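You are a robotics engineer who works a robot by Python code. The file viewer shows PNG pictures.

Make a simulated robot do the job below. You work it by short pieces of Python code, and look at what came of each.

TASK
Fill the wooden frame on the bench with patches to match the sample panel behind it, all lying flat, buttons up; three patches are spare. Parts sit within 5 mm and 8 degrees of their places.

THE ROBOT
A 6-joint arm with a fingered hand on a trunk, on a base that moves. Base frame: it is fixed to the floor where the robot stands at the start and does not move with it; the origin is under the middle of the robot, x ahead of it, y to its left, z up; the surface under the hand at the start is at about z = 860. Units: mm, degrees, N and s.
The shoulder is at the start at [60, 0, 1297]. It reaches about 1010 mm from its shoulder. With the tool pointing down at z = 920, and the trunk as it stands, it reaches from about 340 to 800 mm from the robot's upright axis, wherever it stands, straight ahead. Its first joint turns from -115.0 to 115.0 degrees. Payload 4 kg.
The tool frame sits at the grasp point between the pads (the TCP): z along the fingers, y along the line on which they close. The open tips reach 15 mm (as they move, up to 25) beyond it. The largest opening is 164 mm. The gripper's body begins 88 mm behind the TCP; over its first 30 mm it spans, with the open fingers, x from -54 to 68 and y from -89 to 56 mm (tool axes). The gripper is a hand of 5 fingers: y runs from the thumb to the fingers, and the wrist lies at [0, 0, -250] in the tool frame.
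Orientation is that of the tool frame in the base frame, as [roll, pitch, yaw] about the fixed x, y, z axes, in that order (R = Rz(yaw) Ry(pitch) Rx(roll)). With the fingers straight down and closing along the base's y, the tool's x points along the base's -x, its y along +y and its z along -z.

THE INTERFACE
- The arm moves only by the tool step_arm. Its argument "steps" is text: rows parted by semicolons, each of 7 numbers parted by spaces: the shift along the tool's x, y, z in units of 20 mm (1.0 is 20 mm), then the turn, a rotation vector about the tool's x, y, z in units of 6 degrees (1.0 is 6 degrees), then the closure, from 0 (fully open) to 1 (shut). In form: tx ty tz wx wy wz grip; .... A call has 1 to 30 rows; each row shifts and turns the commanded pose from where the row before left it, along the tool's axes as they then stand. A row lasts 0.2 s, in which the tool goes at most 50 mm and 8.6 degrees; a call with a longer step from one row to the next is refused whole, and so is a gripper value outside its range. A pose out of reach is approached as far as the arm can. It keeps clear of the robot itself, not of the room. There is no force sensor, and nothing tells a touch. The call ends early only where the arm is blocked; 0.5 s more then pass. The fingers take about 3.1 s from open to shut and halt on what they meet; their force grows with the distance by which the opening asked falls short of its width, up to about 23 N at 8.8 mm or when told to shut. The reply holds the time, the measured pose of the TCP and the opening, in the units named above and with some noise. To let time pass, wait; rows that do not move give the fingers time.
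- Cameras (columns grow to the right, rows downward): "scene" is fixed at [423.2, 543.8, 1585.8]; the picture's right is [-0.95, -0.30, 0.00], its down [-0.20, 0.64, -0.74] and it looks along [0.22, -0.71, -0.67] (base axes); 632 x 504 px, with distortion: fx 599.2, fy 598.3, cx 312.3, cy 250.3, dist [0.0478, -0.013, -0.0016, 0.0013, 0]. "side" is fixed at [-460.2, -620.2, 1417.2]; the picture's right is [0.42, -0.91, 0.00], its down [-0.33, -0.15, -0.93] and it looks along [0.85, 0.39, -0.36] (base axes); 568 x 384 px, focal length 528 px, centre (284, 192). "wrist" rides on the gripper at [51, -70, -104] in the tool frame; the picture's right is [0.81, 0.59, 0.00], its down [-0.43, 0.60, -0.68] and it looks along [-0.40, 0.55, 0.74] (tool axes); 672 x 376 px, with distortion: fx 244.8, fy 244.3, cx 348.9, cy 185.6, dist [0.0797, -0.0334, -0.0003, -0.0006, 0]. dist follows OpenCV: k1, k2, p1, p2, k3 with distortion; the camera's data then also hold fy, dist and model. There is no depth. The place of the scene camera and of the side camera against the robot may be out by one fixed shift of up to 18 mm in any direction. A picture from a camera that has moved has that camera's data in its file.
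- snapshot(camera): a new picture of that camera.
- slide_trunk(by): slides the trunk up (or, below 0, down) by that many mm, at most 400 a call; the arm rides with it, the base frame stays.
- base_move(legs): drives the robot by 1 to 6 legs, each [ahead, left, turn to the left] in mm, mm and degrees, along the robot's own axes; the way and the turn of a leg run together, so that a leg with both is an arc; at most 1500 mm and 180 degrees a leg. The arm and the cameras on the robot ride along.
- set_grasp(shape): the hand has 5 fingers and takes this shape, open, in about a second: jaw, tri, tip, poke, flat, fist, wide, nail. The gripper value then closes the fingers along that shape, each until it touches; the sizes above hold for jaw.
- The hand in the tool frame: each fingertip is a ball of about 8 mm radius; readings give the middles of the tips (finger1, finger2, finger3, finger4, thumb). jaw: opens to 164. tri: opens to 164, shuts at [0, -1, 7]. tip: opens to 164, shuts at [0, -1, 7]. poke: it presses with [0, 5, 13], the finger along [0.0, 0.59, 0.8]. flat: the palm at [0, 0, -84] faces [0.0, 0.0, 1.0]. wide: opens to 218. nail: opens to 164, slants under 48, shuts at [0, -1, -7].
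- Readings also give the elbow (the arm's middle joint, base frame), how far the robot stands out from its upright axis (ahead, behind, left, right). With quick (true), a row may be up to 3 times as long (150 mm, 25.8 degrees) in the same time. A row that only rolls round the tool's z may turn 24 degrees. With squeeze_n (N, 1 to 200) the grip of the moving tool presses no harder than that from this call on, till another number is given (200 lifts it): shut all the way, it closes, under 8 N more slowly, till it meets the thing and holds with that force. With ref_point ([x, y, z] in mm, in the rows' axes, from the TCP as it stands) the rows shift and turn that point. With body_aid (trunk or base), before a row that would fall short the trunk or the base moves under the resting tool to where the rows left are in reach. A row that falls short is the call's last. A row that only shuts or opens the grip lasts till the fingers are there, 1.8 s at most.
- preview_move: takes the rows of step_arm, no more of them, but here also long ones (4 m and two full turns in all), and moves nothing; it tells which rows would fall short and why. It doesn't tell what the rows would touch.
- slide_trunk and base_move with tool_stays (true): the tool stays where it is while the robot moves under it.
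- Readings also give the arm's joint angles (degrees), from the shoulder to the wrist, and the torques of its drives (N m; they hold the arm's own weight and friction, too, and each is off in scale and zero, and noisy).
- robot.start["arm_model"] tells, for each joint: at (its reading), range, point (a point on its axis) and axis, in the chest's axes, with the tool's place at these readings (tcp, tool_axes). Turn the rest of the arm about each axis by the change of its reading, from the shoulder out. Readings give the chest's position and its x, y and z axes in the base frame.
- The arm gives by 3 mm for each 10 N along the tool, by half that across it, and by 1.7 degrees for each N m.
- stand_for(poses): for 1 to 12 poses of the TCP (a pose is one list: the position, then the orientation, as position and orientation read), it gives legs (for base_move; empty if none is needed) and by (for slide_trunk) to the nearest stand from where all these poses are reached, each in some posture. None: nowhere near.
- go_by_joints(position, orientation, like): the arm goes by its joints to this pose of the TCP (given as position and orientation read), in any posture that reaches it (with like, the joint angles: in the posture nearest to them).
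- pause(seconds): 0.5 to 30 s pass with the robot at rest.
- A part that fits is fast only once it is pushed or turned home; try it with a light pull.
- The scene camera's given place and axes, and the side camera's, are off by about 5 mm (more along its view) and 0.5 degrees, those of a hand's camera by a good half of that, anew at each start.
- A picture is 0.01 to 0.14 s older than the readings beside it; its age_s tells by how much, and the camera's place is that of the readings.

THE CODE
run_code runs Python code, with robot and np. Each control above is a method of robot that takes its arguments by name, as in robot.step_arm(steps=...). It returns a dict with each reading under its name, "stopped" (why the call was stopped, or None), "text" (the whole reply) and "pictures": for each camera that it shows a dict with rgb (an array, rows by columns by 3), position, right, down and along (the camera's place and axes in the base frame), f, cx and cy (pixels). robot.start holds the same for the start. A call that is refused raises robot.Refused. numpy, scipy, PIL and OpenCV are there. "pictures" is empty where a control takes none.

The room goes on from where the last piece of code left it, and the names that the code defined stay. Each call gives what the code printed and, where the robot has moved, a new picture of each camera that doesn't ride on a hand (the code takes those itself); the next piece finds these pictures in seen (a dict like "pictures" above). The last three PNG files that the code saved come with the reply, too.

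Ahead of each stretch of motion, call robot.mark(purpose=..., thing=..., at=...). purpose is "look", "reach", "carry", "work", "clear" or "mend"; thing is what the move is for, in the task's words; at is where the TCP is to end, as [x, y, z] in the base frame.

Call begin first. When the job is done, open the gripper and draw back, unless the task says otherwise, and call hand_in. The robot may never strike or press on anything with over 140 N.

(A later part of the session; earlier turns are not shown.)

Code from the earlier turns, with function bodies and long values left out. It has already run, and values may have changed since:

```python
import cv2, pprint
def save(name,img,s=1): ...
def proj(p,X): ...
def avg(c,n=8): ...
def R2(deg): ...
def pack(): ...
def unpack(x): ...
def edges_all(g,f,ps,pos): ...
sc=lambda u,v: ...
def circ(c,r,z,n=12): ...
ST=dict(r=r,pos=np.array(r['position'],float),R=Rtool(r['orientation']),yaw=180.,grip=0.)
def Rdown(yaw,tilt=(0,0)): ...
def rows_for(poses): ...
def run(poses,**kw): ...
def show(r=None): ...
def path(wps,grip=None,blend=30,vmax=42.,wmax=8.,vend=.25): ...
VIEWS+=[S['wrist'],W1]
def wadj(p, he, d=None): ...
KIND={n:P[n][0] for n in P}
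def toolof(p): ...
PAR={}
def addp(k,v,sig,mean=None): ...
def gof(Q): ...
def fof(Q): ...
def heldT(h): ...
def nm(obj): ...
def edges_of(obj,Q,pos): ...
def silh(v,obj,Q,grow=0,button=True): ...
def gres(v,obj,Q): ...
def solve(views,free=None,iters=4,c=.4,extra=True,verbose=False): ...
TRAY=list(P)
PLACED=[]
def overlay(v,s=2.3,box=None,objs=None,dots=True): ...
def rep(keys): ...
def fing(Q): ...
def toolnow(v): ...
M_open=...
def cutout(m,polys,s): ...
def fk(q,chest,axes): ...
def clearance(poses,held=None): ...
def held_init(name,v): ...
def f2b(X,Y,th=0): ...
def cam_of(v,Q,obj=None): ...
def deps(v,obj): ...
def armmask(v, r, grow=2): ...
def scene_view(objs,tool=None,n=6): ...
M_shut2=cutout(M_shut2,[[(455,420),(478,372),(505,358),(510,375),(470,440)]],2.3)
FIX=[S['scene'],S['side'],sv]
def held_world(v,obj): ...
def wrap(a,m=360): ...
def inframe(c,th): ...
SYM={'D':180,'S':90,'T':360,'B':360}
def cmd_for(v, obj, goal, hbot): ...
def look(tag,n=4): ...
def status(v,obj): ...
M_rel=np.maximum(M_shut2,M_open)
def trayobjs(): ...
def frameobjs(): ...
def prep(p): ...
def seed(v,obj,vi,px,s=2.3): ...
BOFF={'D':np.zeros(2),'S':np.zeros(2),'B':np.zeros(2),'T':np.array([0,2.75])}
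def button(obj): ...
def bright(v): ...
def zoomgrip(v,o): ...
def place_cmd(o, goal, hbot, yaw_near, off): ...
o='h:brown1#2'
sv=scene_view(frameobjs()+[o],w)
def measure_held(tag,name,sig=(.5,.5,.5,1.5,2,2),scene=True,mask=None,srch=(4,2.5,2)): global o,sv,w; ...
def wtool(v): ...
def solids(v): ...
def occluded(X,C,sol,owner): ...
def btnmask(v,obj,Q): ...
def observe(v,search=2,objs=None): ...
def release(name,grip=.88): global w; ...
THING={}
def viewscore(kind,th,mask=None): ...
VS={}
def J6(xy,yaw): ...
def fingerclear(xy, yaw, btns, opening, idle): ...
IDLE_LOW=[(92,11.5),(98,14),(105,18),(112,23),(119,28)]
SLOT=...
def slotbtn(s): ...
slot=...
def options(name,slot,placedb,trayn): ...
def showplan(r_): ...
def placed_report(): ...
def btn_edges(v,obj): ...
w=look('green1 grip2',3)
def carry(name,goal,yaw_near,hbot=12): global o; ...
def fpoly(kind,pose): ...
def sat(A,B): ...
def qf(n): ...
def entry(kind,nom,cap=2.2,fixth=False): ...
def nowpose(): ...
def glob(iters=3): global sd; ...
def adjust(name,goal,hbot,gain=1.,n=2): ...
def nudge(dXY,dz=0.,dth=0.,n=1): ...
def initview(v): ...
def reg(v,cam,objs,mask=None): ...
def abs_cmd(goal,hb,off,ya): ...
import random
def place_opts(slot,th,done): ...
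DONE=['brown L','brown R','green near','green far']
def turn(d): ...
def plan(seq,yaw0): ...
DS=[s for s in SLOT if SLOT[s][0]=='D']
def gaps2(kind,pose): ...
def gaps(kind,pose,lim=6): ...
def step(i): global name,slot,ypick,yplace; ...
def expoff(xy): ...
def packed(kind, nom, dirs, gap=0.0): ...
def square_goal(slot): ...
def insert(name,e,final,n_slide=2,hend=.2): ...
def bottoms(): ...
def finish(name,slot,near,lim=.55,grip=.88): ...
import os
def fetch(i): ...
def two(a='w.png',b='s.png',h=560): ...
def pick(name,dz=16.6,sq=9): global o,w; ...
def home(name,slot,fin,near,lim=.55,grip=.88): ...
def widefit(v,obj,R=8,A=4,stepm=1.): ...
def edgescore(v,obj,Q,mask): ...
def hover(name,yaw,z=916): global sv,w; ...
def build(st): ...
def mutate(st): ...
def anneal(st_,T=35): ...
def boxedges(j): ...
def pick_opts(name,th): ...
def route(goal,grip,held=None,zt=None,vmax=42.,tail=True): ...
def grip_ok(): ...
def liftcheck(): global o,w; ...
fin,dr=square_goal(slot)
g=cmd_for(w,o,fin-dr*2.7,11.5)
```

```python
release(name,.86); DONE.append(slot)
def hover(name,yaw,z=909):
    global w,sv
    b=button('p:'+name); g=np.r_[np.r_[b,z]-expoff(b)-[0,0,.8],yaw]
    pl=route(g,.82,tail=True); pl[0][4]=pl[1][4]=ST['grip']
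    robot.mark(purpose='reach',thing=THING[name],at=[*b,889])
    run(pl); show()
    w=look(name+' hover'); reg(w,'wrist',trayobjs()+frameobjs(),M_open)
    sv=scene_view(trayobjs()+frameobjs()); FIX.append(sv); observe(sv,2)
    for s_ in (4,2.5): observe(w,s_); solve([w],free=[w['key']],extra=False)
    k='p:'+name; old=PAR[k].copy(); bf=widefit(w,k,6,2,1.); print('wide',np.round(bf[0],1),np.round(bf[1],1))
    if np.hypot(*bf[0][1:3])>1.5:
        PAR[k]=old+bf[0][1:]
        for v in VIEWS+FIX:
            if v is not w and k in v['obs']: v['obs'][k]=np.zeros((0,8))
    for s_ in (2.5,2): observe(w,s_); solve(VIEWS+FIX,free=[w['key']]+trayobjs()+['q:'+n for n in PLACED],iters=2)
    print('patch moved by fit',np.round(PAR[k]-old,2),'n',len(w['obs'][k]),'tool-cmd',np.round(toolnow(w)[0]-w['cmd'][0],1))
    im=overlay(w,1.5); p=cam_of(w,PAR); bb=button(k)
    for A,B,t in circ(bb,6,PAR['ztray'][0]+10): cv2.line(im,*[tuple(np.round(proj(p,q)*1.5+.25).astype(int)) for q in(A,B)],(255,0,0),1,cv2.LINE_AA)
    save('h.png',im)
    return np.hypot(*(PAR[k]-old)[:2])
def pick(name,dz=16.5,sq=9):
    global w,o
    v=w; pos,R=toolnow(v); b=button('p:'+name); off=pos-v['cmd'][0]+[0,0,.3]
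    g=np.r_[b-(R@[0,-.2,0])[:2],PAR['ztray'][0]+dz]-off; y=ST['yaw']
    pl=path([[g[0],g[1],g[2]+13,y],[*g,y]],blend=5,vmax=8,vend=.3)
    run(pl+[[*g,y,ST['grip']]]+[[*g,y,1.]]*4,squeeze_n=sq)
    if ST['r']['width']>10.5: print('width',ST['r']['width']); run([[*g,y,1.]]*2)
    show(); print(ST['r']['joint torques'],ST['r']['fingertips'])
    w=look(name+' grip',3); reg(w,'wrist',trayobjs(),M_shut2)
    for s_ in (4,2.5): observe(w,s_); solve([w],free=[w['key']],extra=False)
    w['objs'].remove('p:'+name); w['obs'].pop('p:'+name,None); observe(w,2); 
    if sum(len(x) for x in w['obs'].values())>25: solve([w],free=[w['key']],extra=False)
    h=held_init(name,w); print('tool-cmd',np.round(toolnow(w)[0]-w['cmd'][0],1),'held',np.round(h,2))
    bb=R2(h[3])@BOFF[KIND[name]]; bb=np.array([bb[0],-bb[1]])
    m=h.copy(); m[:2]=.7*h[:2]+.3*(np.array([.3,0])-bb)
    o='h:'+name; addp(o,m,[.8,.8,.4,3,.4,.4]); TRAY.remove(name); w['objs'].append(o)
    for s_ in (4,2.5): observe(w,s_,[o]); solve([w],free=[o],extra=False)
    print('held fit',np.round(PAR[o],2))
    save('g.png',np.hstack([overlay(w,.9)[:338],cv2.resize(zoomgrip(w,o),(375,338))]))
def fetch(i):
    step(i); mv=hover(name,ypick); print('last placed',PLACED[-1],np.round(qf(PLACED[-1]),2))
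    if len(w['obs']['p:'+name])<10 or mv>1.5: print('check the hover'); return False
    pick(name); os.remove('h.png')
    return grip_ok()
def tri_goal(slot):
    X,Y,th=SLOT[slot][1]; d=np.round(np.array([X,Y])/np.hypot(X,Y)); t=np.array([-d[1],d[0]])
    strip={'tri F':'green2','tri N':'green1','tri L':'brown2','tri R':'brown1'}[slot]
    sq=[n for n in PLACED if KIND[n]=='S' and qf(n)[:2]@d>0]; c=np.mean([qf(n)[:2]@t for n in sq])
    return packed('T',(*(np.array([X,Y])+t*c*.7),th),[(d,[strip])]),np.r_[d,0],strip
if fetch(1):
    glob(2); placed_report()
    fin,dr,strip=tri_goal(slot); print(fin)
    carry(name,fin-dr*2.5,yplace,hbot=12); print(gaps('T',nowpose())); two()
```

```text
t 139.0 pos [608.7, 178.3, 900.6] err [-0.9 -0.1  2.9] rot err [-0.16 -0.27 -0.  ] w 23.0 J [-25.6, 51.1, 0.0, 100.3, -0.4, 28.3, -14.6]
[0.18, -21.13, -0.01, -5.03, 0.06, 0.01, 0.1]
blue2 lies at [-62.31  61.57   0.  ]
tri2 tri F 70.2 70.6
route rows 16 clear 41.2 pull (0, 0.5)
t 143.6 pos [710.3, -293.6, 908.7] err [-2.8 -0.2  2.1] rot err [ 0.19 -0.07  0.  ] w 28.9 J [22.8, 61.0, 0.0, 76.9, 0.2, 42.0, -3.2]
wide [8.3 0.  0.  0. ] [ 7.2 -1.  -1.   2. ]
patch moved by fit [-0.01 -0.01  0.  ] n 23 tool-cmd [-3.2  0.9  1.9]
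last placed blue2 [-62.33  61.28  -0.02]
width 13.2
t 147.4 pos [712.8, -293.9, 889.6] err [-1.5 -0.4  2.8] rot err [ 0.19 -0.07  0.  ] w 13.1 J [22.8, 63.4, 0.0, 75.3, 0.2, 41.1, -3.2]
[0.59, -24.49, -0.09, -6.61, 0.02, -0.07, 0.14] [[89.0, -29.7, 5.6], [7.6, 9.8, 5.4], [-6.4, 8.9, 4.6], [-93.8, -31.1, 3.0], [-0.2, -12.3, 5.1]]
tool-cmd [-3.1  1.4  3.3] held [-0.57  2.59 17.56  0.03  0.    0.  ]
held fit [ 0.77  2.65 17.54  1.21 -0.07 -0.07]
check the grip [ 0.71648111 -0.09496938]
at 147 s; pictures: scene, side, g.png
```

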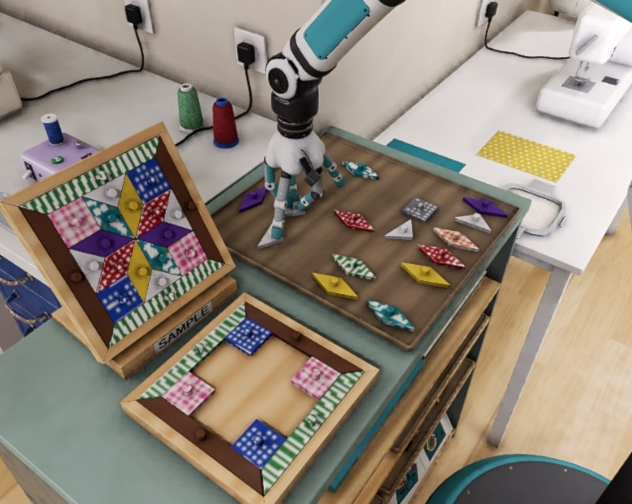

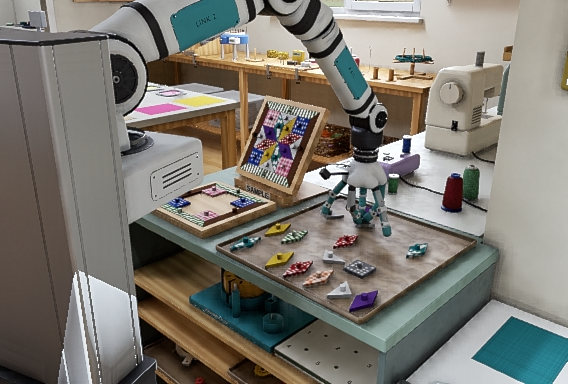

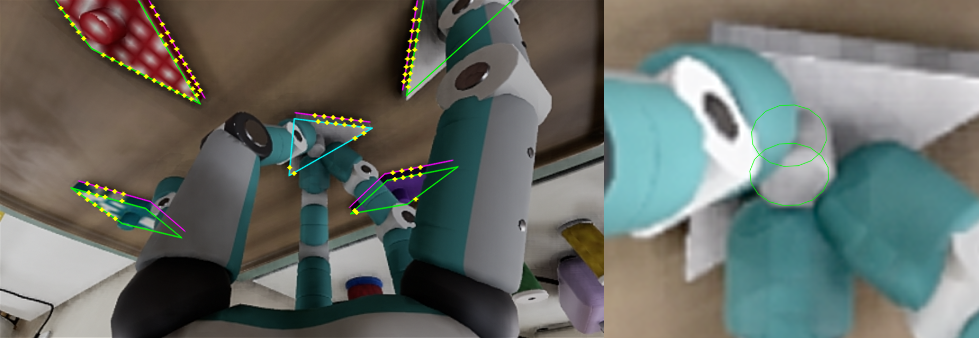

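```python
sv=scene_view(trayobjs()+frameobjs()); observe(sv,2)
tp=toolnow(w)[0]+toolnow(w)[1]@np.array(ST['r']['fingertips'][0]); print(tp,button('p:tri1'))
sd_=avg('side',4); reg(sd_,'side',trayobjs())
save('a.png',np.hstack([overlay(sv,8,(245,205,305,265),['p:tri1'],False),overlay(sd_,8,(300,185,360,245),['p:tri1'],False),overlay(w,3,(440,0,600,160),['p:tri1'],False)]))
```

```text
[ 713.41060166 -198.2659183   884.68132448] [ 724.48504477 -201.46421539]
at 147 s; pictures: a.png
```

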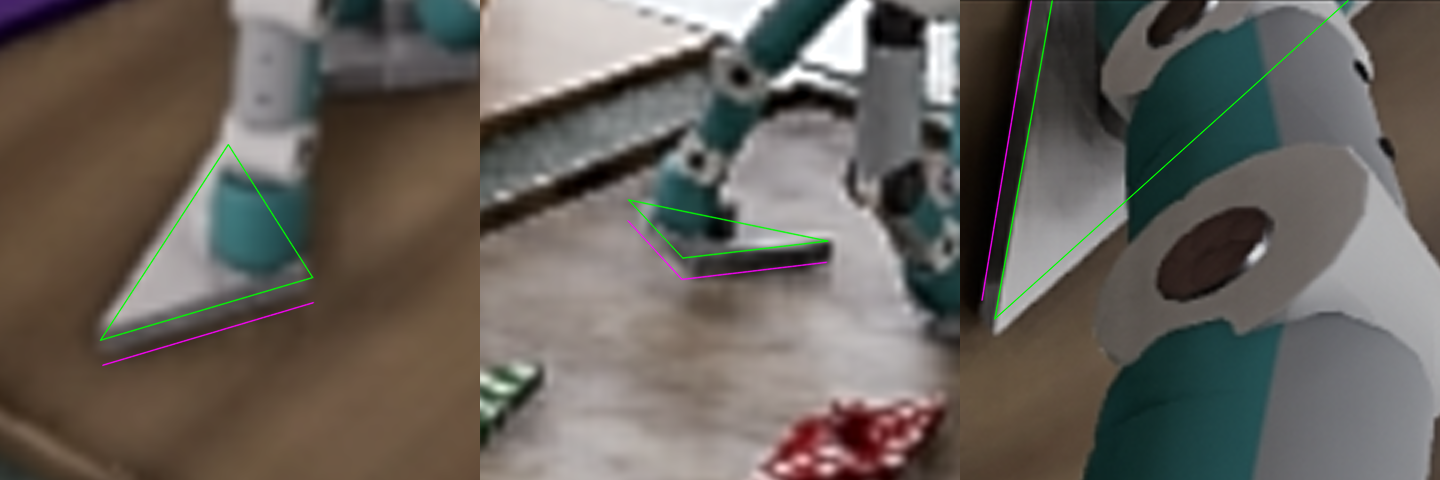

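```python
for v in VIEWS+FIX:
    if 'p:tri1' in v['objs']: v['objs']=[x for x in v['objs'] if x!='p:tri1']; v['obs'].pop('p:tri1',None)
PAR['p:tri1']=PAR['p:tri1']+[1.5,-2.3,0]
glob(2); placed_report(); rep(['he','dD','dS','dT','dB','t','ztray','zplaced','fdim'])
fin,dr,strip=tri_goal(slot); print(fin)
carry(name,fin-dr*2.5,yplace,hbot=12); print(gaps('T',nowpose())); two()
```

```text
n 14314 median 0.14
brown2 [   0.56   97.78 -179.98]
brown1 [  0.42 -97.89   0.03]
green1 [-98.03   0.1  -89.99]
green2 [98.12  0.52 90.  ]
blue1 [ 61.5  -61.58  -0.3 ]
pink1 [ 61.47  60.63 -90.14]
pink2 [-60.84 -61.11   0.04]
blue2 [-62.21  61.26  -0.07]
he [-0.42 -1.23  1.93 -0.05  0.41 -0.13] +- [0.12 0.11 0.17 0.02 0.03 0.03]
dD [49.21] +- [0.07]
dS [49.56] +- [0.08]
dT [49.57] +- [0.15]
dB [216.56  23.1 ] +- [0.19 0.03]
t [7.2] +- [0.06]
ztray [872.65] +- [0.19]
zplaced [882.48] +- [0.19]
fdim [219.57 248.8  880.76 875.25 859.93] +- [0.16 0.17 0.19 0.21 0.26]
[74.88753936 -0.33394057 90.        ]
route rows 15 clear 27.8 pull (30, 0.5)
t 151.9 pos [708.3, 78.9, 912.6] err [-3.4  1.1  2.2] rot err [-0.06  0.13  0.19] w 13.1 J [-12.4, 55.9, 0.0, 86.7, 0.1, 37.3, 32.7]
[[89.0, -29.7, 5.6], [7.6, 9.8, 5.4], [-6.4, 8.9, 4.6], [-90.8, -30.2, 4.2], [-0.2, -11.9, 6.4]]
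h:tri2#2 in frame [70.67 -0.44 90.08] corner bottoms over floor [12.6 12.5 13.3] tool-cmd [-4.2 -0.1  2.3] campose-cmd [-4.4 -1.1  2.3] read-cmd [-3.4  1.1  2.2]
[-0.03  0.92 -0.06 -0.03 -0.04  0.1 ] [ 1.03  2.73 17.47  1.12 -0.67 -0.54]
{'green2': 4.16, 'blue1': 1.43, 'pink1': 1.17}
at 152 s; pictures: scene, side, v.png
```

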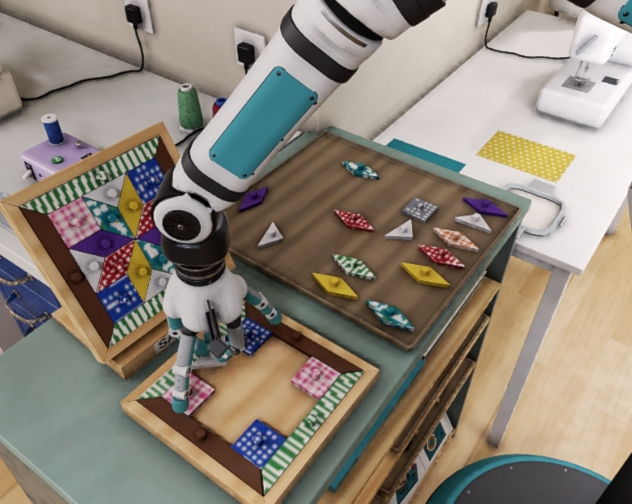

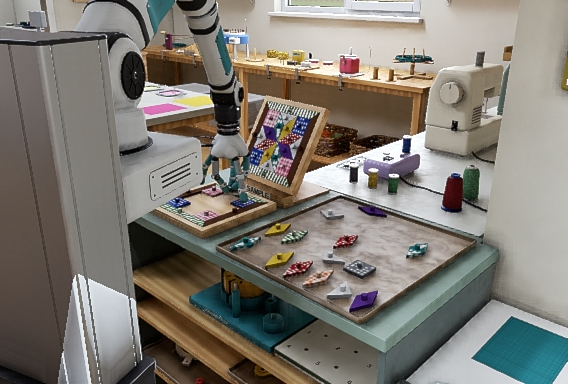

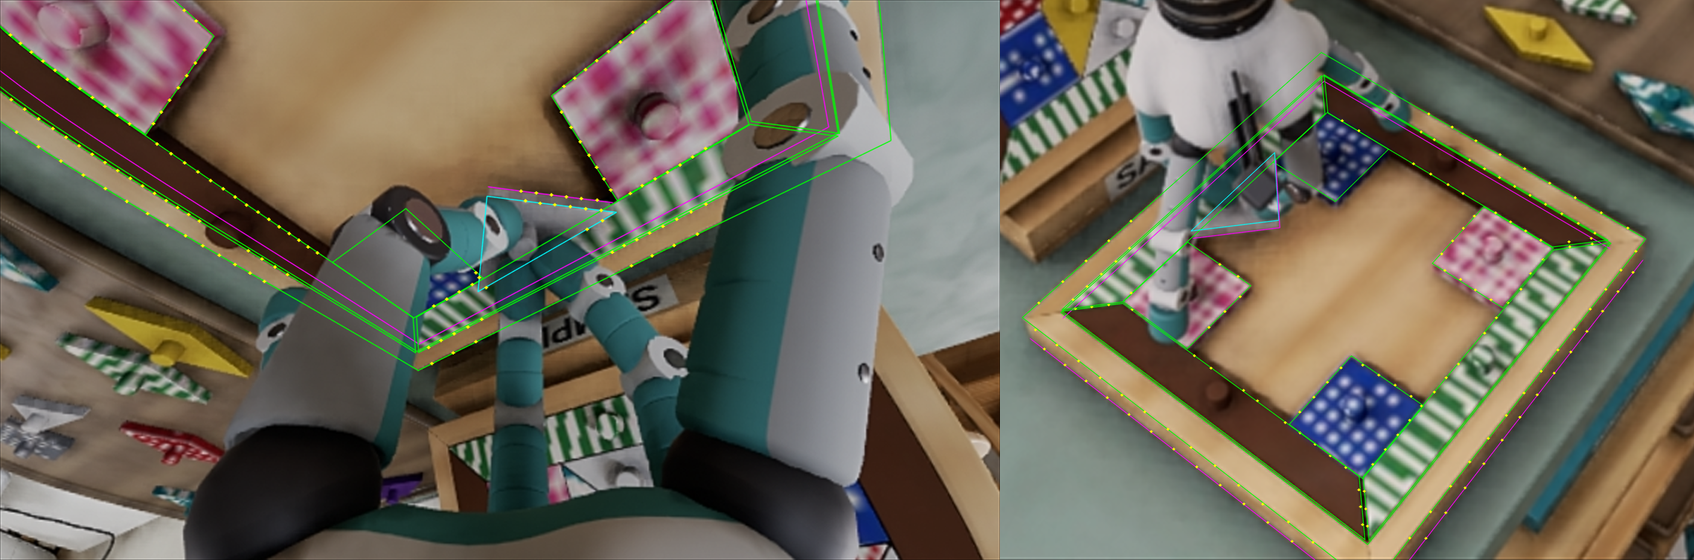

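```python
insert(name,fin-dr*3.,fin+dr*.4)
os.remove('w.png'); save('a.png',overlay(w,4,(280,90,480,240)))
```

```text
t 153.8 pos [713.1, 76.6, 901.9] err [-3.   0.2  4.1] rot err [-0.06  0.13  0.47] w 12.2 J [-12.1, 58.0, 0.0, 84.7, 0.1, 37.3, 32.4]
[1.09, -22.84, -0.11, -6.67, -0.09, -0.91, 0.07] 12.2
h:tri2#3 in frame [75.23 -0.38 90.04] corner bottoms over floor [0.7 0.9 1.4] tool-cmd [-3.8 -0.3  3.3] campose-cmd [-3.4 -0.7  3.1] read-cmd [-3.   0.2  4.1]
[-0.54  0.5   0.01 -0.02 -0.09 -0.02] [ 0.96  2.21 17.62  0.98 -0.29 -0.49]
{'green2': -0.37, 'blue1': 1.5, 'pink1': 1.28}
at 154 s; pictures: scene, side, a.png
```

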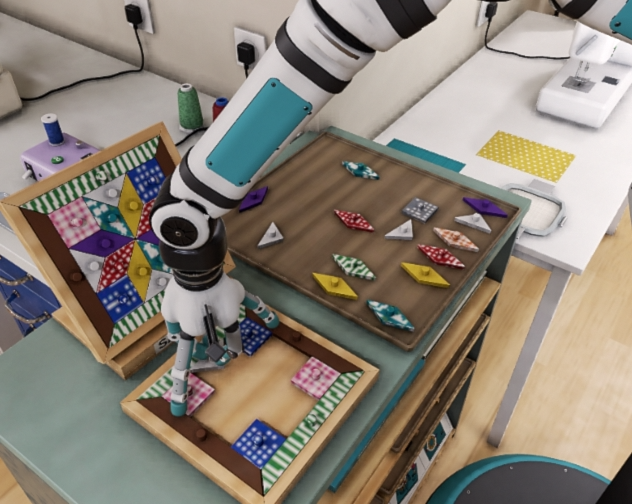

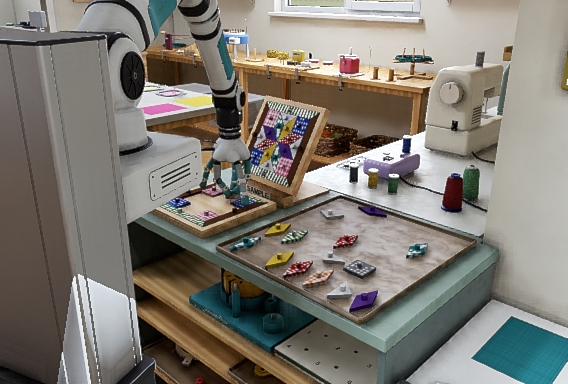

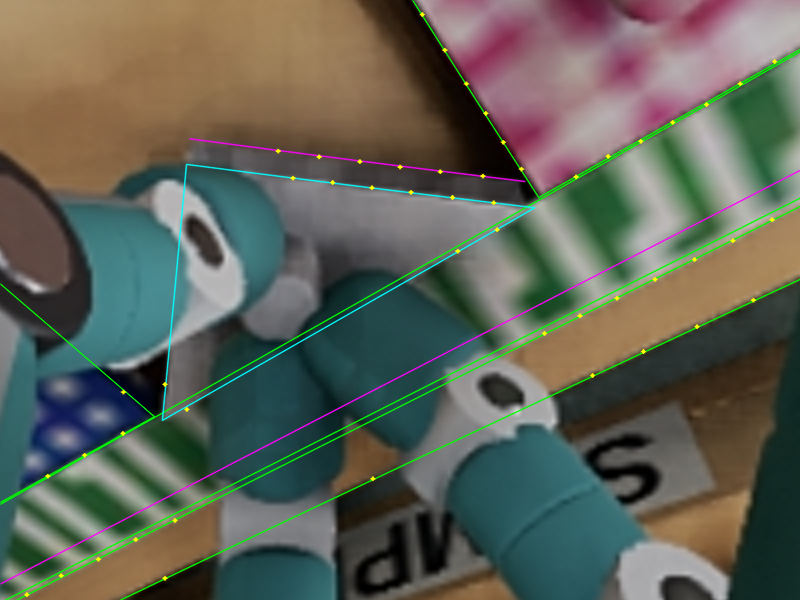

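```python
release(name,.9); DONE.append(slot); print(ST['r']['fingertips'])
_oc={}; _pk={}; _pl={}
def pick_opts(name,th):
    if (name,th) not in _pk:
        pxy=button('p:'+name); out=[]
        for m in range(-8,9):
            y=PAR['p:'+name][2]-th+m*SYM[KIND[name]]
            if abs(J6(pxy,y))<=163:
                c=clearance([[*pxy,z,y] for z in (889,915,946)])[0]
                if c>10: out.append((y,c/3,{n:fingerclear(pxy,y,[button('p:'+n)],30,IDLE_LOW) for n in TRAY if n!=name}))
        _pk[name,th]=out
    return _pk[name,th]
def plan(seq,yaw0):
    done=list(DONE); tray=set(TRAY); prev=[(0,yaw0,[])]
    for name,slot in seq:
        k=SLOT[slot][0]; tray.discard(name); key=(name,slot,frozenset(done),frozenset(tray))
        if key not in _oc:
            L=[]
            for th,vs in zip(*VS[k]):
                if vs>{'T':2.3,'D':2.0}[k]: continue
                pk=[(y,min(c,min(min(d[n]) for n in tray))) for y,c,d in pick_opts(name,th)]; pk=[q for q in pk if q[1]>2]
                if pk: L+=[(float(th),float(vs),a,b,min(m1,m2)) for b,m2 in place_opts(slot,th,done) for a,m1 in pk]
            _oc[key]=L
        if not _oc[key]: return (1e9,)
        cur=[]; pc=np.array([q[0] for q in prev]); py=np.array([q[1] for q in prev])
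        for th,vs,a,b,m in _oc[key]:
            d=np.abs(py-a); cc=pc+d*.3+np.maximum(0,d-70)*.7; i=cc.argmin()
            cur.append((cc[i]+vs*(110 if k=='D' else 50)+max(0,5-m)*18+turn(a-b),b,prev[i][2]+[(name,slot,th,round(vs,1),round(a,1),round(b,1),round(m,1))]))
        prev=sorted(cur,key=lambda q:q[0])[:40]; done.append(slot)
    return prev[0]
def build(st):
    tr_,tn,d0,dd,fl=st; s=list(zip(tn,tr_)); used={}
    for i in range(8):
        sl=DS[(d0+dd*i)%8]; c=sl.split()[0]; j=used.get(c,0); used[c]=j+1
        s.append((c+str(1+(j+fl[c])%2),sl))
    return s
def mutate(st):
    tr_,tn,d0,dd,fl=list(st[0]),list(st[1]),st[2],st[3],dict(st[4]); u=random.random(); i,j=random.sample(range(3),2)
    if u<.12: tr_[i],tr_[j]=tr_[j],tr_[i]
    elif u<.24: tn[i],tn[j]=tn[j],tn[i]
    elif u<.36: tr_[i],tr_[j]=tr_[j],tr_[i]; tn[i],tn[j]=tn[j],tn[i]
    elif u<.7: d0=random.randrange(8); dd=random.choice([1,-1])
    else: fl[random.choice(list(fl))]^=1
    return tr_,tn,d0,dd,fl
best=anneal((['tri L','tri N','tri R'],['tri1','tri4','tri3'],3,-1,dict(teal=0,purple=0,red=0,yellow=1)),40); showplan(best); PLAN=best[2]
```

```text
t 154.5 pos [715.0, 77.4, 899.6] err [-1.1  1.   1.8] rot err [0.04 0.09 0.17] w 14.6 J [-12.1, 58.0, 0.0, 84.8, 0.1, 37.1, 32.4]
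[1.01, -23.59, -0.16, -6.63, -0.09, -0.16, 0.1]
tri2 lies at [75.   -0.22 89.94]
[[89.0, -29.7, 5.6], [7.9, 10.1, 4.8], [-6.3, 10.1, 4.9], [-90.8, -30.2, 4.2], [-0.2, -15.6, 6.5]]
cost 2179
['tri3', 'tri L', 120.0, 1.5, -61.9, 40.7, 5.8]
['tri4', 'tri N', 120.0, 1.5, 44.5, 130.7, 5.8]
['tri1', 'tri R', 230.0, 1.1, 216.5, 110.7, 4.2]
['yellow2', 'yellow 157', 0.0, 1.2, 161.5, 138.2, 4.1]
['red1', 'red 112', 35.0, 1.1, 123.0, 58.2, 3.9]
['purple1', 'purple 67', 35.0, 1.1, 125.5, 193.2, 2.5]
['teal1', 'teal 22', 95.0, 1.8, 241.2, 268.2, 3.9]
['yellow1', 'yellow 337', 100.0, 1.9, 240.4, 218.2, 2.5]
['red2', 'red 292', 35.0, 1.1, 125.2, 238.2, 3.9]
['purple2', 'purple 247', 90.0, 1.8, 163.7, 138.2, 5.6]
['teal2', 'teal 202', 35.0, 1.1, 124.7, 148.2, 3.0]
at 155 s; pictures: scene, side
```

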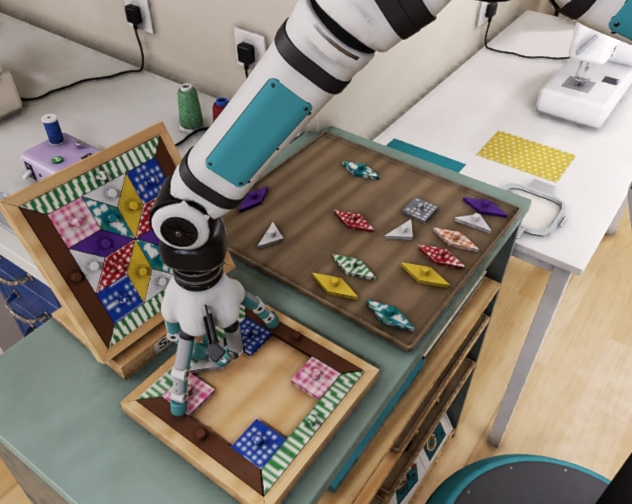

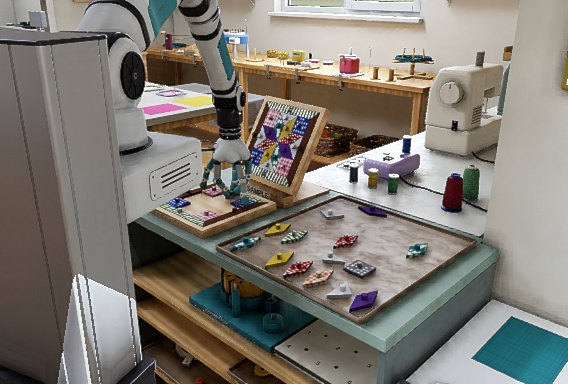

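```python
q=[*ST['pos'],ST['yaw'],.885]; run([q,q]); show(); print(ST['r']['fingertips'],ST['r']['joint torques'])
w=look('tri2 free2'); reg(w,'wrist',frameobjs(),M_rel)
for s_ in (3,2): observe(w,s_); solve([w],free=[w['key']],extra=False)
save('a.png',overlay(w,4,(280,90,480,240),dots=False))
```

```text
t 155.1 pos [715.1, 77.3, 899.8] err [-1.   0.9  2. ] rot err [0.   0.   0.17] w 20.9 J [-12.1, 58.0, 0.0, 84.8, 0.1, 37.1, 32.4]
[[89.0, -29.7, 5.6], [9.6, 11.4, 3.6], [-7.2, 11.1, 4.7], [-90.8, -30.2, 4.2], [-0.7, -16.4, 5.0]] [0.52, -23.84, -0.15, -5.74, -0.05, -0.21, 0.19]
at 155 s; pictures: scene, side, a.png
```

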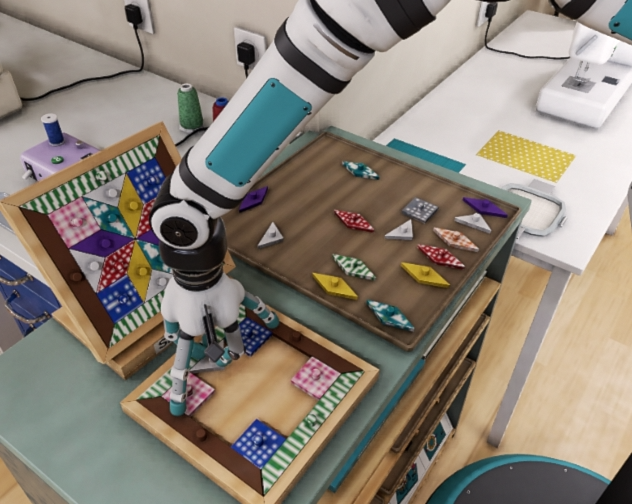

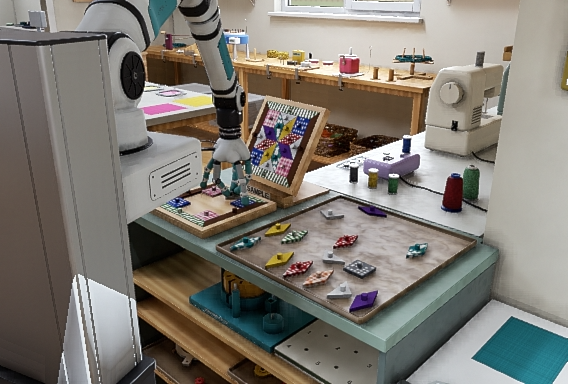

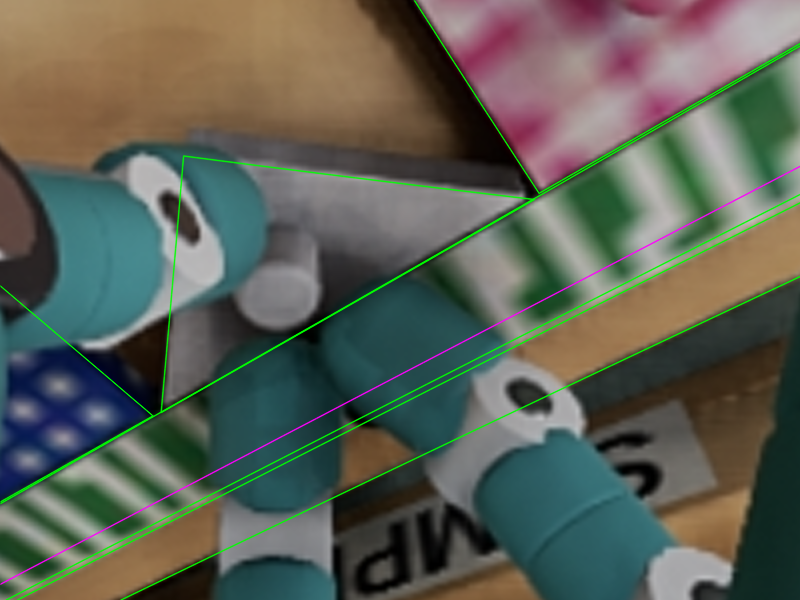

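```python
for s_ in (2.5,2): observe(w,s_); solve([w],free=[w['key'],'q:tri2'],extra=False)
print(qf('tri2'))
def forget(k,keep=()):
    for v in VIEWS+FIX:
        if k in v['objs'] and not any(v is u for u in keep): v['objs']=[x for x in v['objs'] if x!=k]; v['obs'].pop(k,None)
forget('q:tri2',[w])
def grip_ok():
    h=PAR[o]; bb=R2(h[3])@BOFF[KIND[name]]; c=h[:2]+[bb[0],-bb[1]]; tp=np.array(ST['r']['fingertips'])[[1,2,4]]; d=np.linalg.norm(tp[:,:2]-c,axis=1)
    ok=d.max()<14.2 and np.hypot(*c)<2.8 and h[2]<18.6
    if not ok: print('check the grip',c,d)
    return ok
if fetch(0):
    fin,dr,strip=tri_goal(slot); print(fin)
    carry(name,fin-dr*2.5,yplace,hbot=12); print(gaps('T',nowpose())); two()
```

```text
[74.50017307  0.02887567 90.40954767]
tri3 tri L -61.9 40.7
route rows 20 clear 27.9 pull (0, 0.5)
t 160.9 pos [507.9, -287.3, 910.5] err [-2.5 -0.3  3.9] rot err [0.09 0.05 0.1 ] w 29.0 J [32.2, 43.3, 0.0, 116.7, 0.3, 20.1, 119.3]
wide [8.1 0.  0.  0. ] [7.6 0.  1.  0. ]
patch moved by fit [ 0.01  0.07 -0.06] n 27 tool-cmd [-2.   0.1  2.9]
last placed tri2 [74.49  0.08 90.34]
width 12.5
t 164.3 pos [510.1, -285.5, 886.9] err [-0.   0.4  1. ] rot err [ 0.05 -0.09  0.1 ] w 11.9 J [32.0, 46.4, 0.0, 115.5, 0.4, 18.0, 119.4]
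[0.84, -17.06, -0.19, -1.69, 0.02, 0.25, 0.06] [[95.8, -30.5, 1.1], [6.6, 10.2, 6.3], [-7.3, 10.9, 3.8], [-97.6, -31.2, 1.3], [0.3, -10.9, 5.8]]
tool-cmd [-0.8  0.   2.9] held [  1.75  -0.59  16.15 119.84   0.     0.  ]
held fit [  1.51  -0.18  16.04 120.24   0.01  -0.  ]
[ -0.23541593  74.53205296 180.        ]
route rows 18 clear 48.1 pull (0, 0.5)
t 169.2 pos [666.8, 171.0, 911.4] err [-1.9  1.7  2.5] rot err [-0.28  0.02 -0.05] w 10.3 J [-22.3, 54.8, 0.0, 89.5, -0.1, 35.7, 71.8]
[[88.5, -28.7, 5.7], [7.8, 10.9, 6.0], [-6.9, 10.5, 5.5], [-89.4, -28.4, 5.1], [0.3, -10.9, 5.8]]
h:tri3#2 in frame [  -0.76   74.5  -179.89] corner bottoms over floor [13.  13.  12.1] tool-cmd [-2.2  1.2  2.5] campose-cmd [-2.7 -0.6  3.5] read-cmd [-1.9  1.7  2.5]
[ 0.42  1.55 -0.87  0.13 -0.02  0.06] [  2.03  -0.34  16.23 120.31   0.39  -0.88]
{'brown2': -0.02, 'pink1': 2.47, 'blue2': 1.68}
at 169 s; pictures: scene, side, g.png, v.png
```

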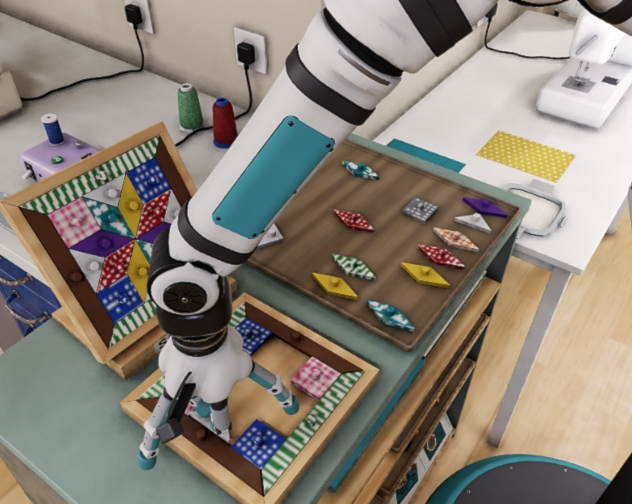

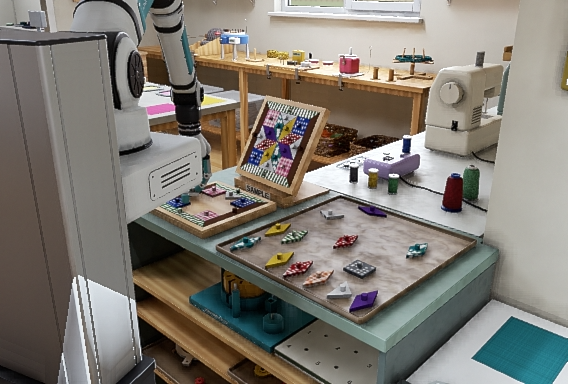

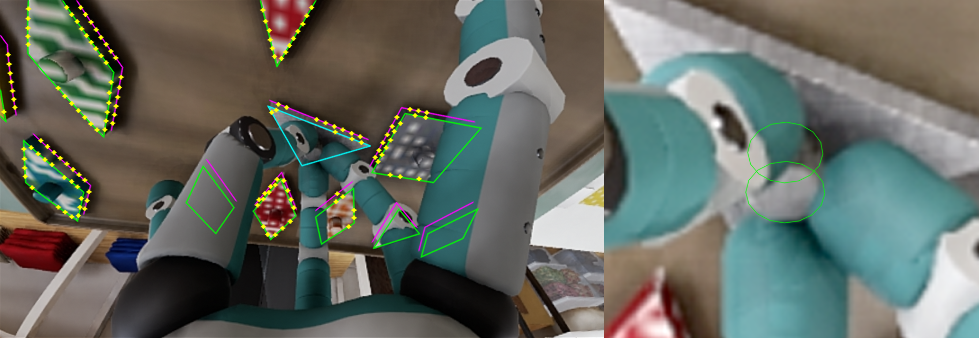

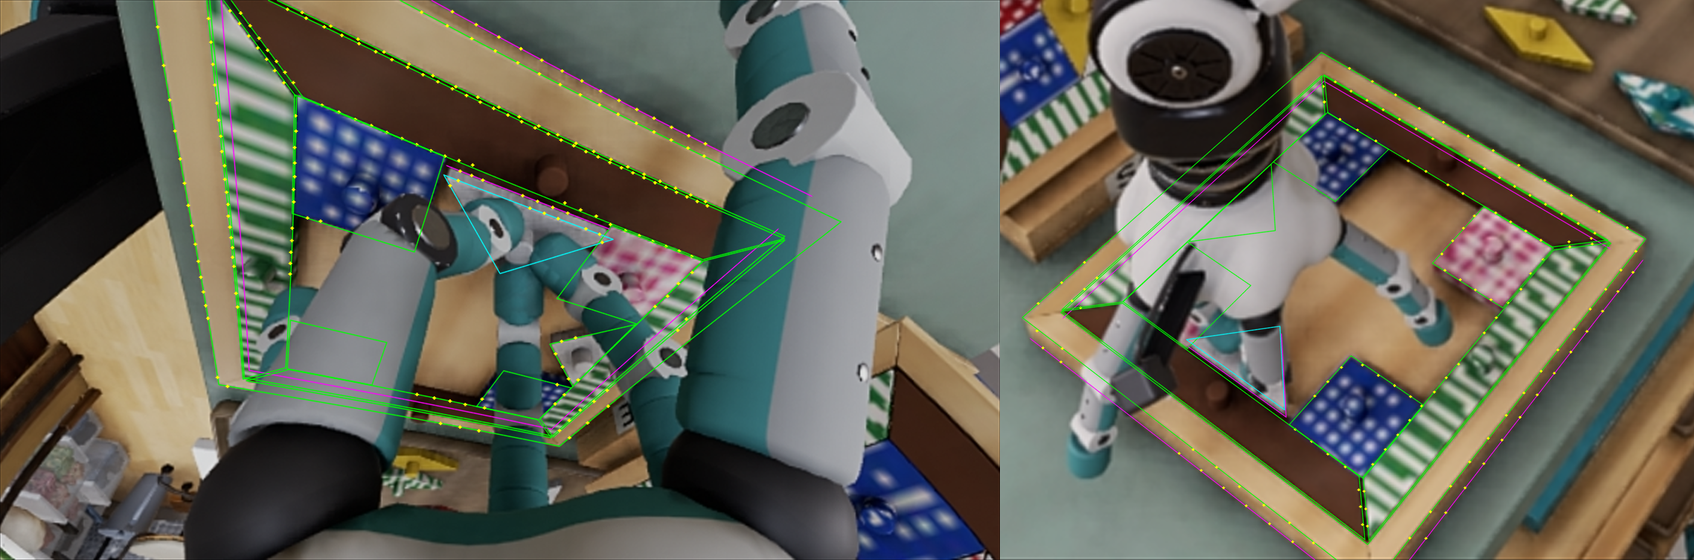

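```python
def zoom(box=(280,90,440,200),s=5,sb=True):
    a=overlay(w,s,box); c=held_world(w,o)[0]; u,v=proj(cam_of(sv,PAR),c); h=a.shape[0]/16
    b=overlay(sv,8,(u-h,v-h,u+h+.01,v+h+.01)); H=min(a.shape[0],b.shape[0]); save('a.png',np.hstack([a[:H],b[:H]]))
zoom()
```

```text
at 169 s; pictures: a.png
```

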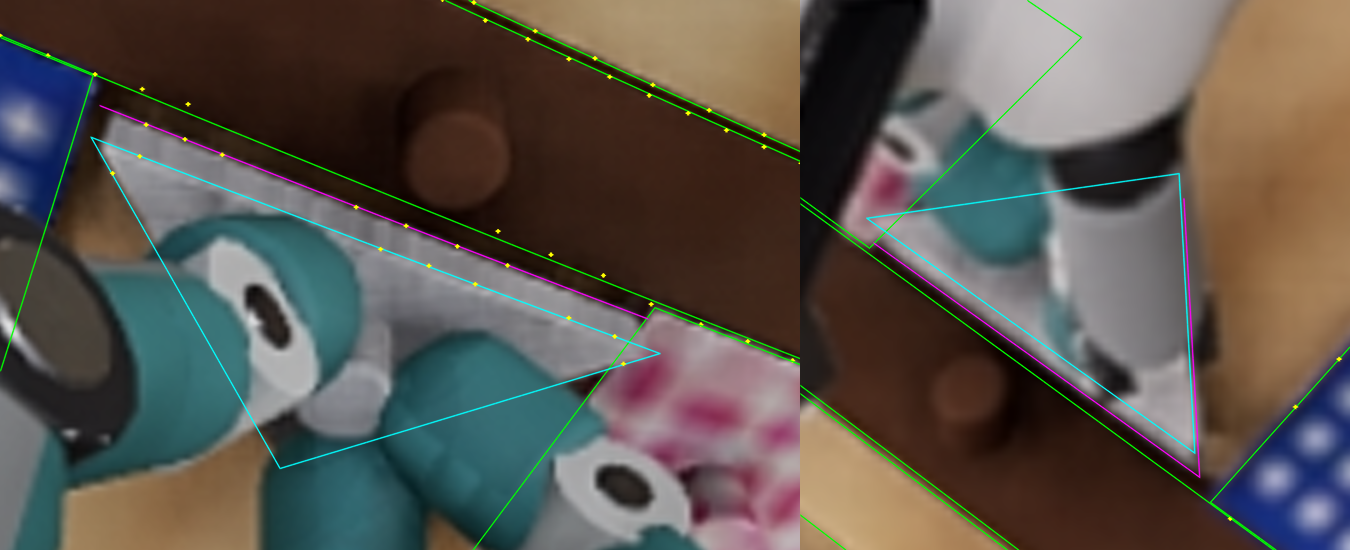

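```python
def release(name,grip=.88):
    global w
    c,th,A=held_world(w,o)
    robot.mark(purpose='clear',thing=THING[name],at=[*ST['pos'][:2],940])
    q=[*ST['pos'],ST['yaw'],grip]; run([q,q])
    tp=np.array(ST['r']['fingertips'])[[1,2,4]]; print('open',ST['r']['width'],np.round(np.linalg.norm(tp[:,:2],axis=1),1),ST['r']['joint torques'])
    addp('q:'+name,[c[0],c[1],th],1.5); PLACED.append(name)
    w=look(name+' free'); reg(w,'wrist',frameobjs(),M_rel)
    for s_ in (3,2,2): observe(w,s_); solve([w],free=[w['key'],'q:'+name],extra=False)
    print(name,'lies at',np.round(qf(name),2))
insert(name,fin-dr*2.5,fin+dr*.4)
if home(name,slot,fin,[strip]) and fetch(1):
    fin,dr,strip=tri_goal(slot); print(fin)
    carry(name,fin-dr*2.5,yplace,hbot=12); print(gaps('T',nowpose())); two(); zoom()
```

```text
t 170.8 pos [667.5, 169.1, 899.9] err [-1.8 -0.4  3.5] rot err [-0.28  0.02  0.07] w 8.8 J [-22.2, 56.2, 0.0, 89.0, -0.1, 34.7, 71.8]
[0.61, -21.09, -0.41, -5.69, 0.03, -0.2, 0.05] 8.8
h:tri3#3 in frame [ -0.69  73.43 179.43] corner bottoms over floor [1.3 1.5 1.2] tool-cmd [-3.3  0.1  3.6] campose-cmd [-2.8 -0.3  4.5] read-cmd [-1.8 -0.4  3.5]
[-0.36  0.16 -0.73  0.1   0.03 -0.01] [  2.03  -0.15  16.25 119.63   0.01  -0.23]
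{'brown2': 0.76, 'pink1': 2.27, 'blue2': 1.89}
press home [0.63 1.52]
[0.14, -21.9, 0.21, -5.41, 0.18, -0.12, 0.06]
h:tri3#4 in frame [  0.17  74.29 179.3 ] corner bottoms over floor [0.8 1.1 0.9] tool-cmd [-3.3 -0.6  3.2] campose-cmd [-4.6 -1.8  3.1] read-cmd [-2.4 -0.4  2.1]
[ 1.25  1.12  0.18  0.02 -0.01  0.02] [  2.04  -0.1   16.24 119.5   -0.05  -0.18]
{'brown2': -0.19, 'pink1': 1.37, 'blue2': 2.79}
open 20.3 [16.9 14.9 17.2] [0.05, -21.86, 0.11, -5.08, 0.03, -0.02, 0.14]
tri3 lies at [  0.17  74.29 179.3 ]
tri4 tri N 44.5 130.7
route rows 19 clear 104.2 pull (0, 0.5)
t 177.5 pos [389.4, -359.8, 907.0] err [-3.  -3.1  0.4] rot err [ 0.14 -0.    0.1 ] w 28.7 J [50.0, 40.9, 0.0, 124.0, 1.0, 15.2, -5.5]
wide [7.9 0.  0.  0. ] [7.2 1.  0.  0. ]
patch moved by fit [-0.03  0.16  0.37] n 28 tool-cmd [-2.1 -1.6  0.2]
last placed tri3 [  0.41  74.05 178.63]
t 181.6 pos [390.6, -354.9, 890.7] err [-2.4 -1.6  2.1] rot err [ 0.14 -0.    0.1 ] w 6.8 J [49.6, 43.4, 0.0, 123.5, 1.1, 13.2, -5.2]
[-0.04, -17.7, -0.18, -2.43, -0.06, -0.05, 0.15] [[89.0, -29.3, 5.1], [8.6, 10.2, 7.3], [-5.8, 9.3, 6.9], [-88.0, -28.5, 5.7], [0.0, -11.4, 7.2]]
tool-cmd [-2.3 -0.9  1.7] held [  2.    -0.91  17.66 120.48   0.     0.  ]
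held fit [  3.22  -0.63  17.7  121.95  -0.    -0.01]
[-74.79155423   0.07564305 -90.        ]
route rows 18 clear 129.9 pull (0, 0.5)
t 187.0 pos [578.9, 122.8, 913.1] err [-1.5 -1.4  2.5] rot err [ 0.    0.   -0.04] w 6.3 J [-21.1, 45.4, 0.0, 110.5, -0.2, 24.0, -17.6]
[[89.0, -29.3, 5.1], [8.6, 10.2, 7.3], [-5.8, 9.3, 6.9], [-88.0, -28.5, 5.7], [0.0, -11.4, 7.2]]
h:tri4#2 in frame [-72.38  -0.06 -88.86] corner bottoms over floor [12.5 12.8 12.5] tool-cmd [-2.6 -1.4  2.1] campose-cmd [-1.9 -1.7  2. ] read-cmd [-1.5 -1.4  2.5]
[-0.84  0.44  0.01 -0.01 -0.04 -0.12] [  3.42  -0.15  17.58 123.01  -0.21  -0.22]
{'green1': 1.73, 'pink2': 1.05, 'blue2': 1.73}
at 187 s; pictures: scene, side, g.png, v.png, a.png
```

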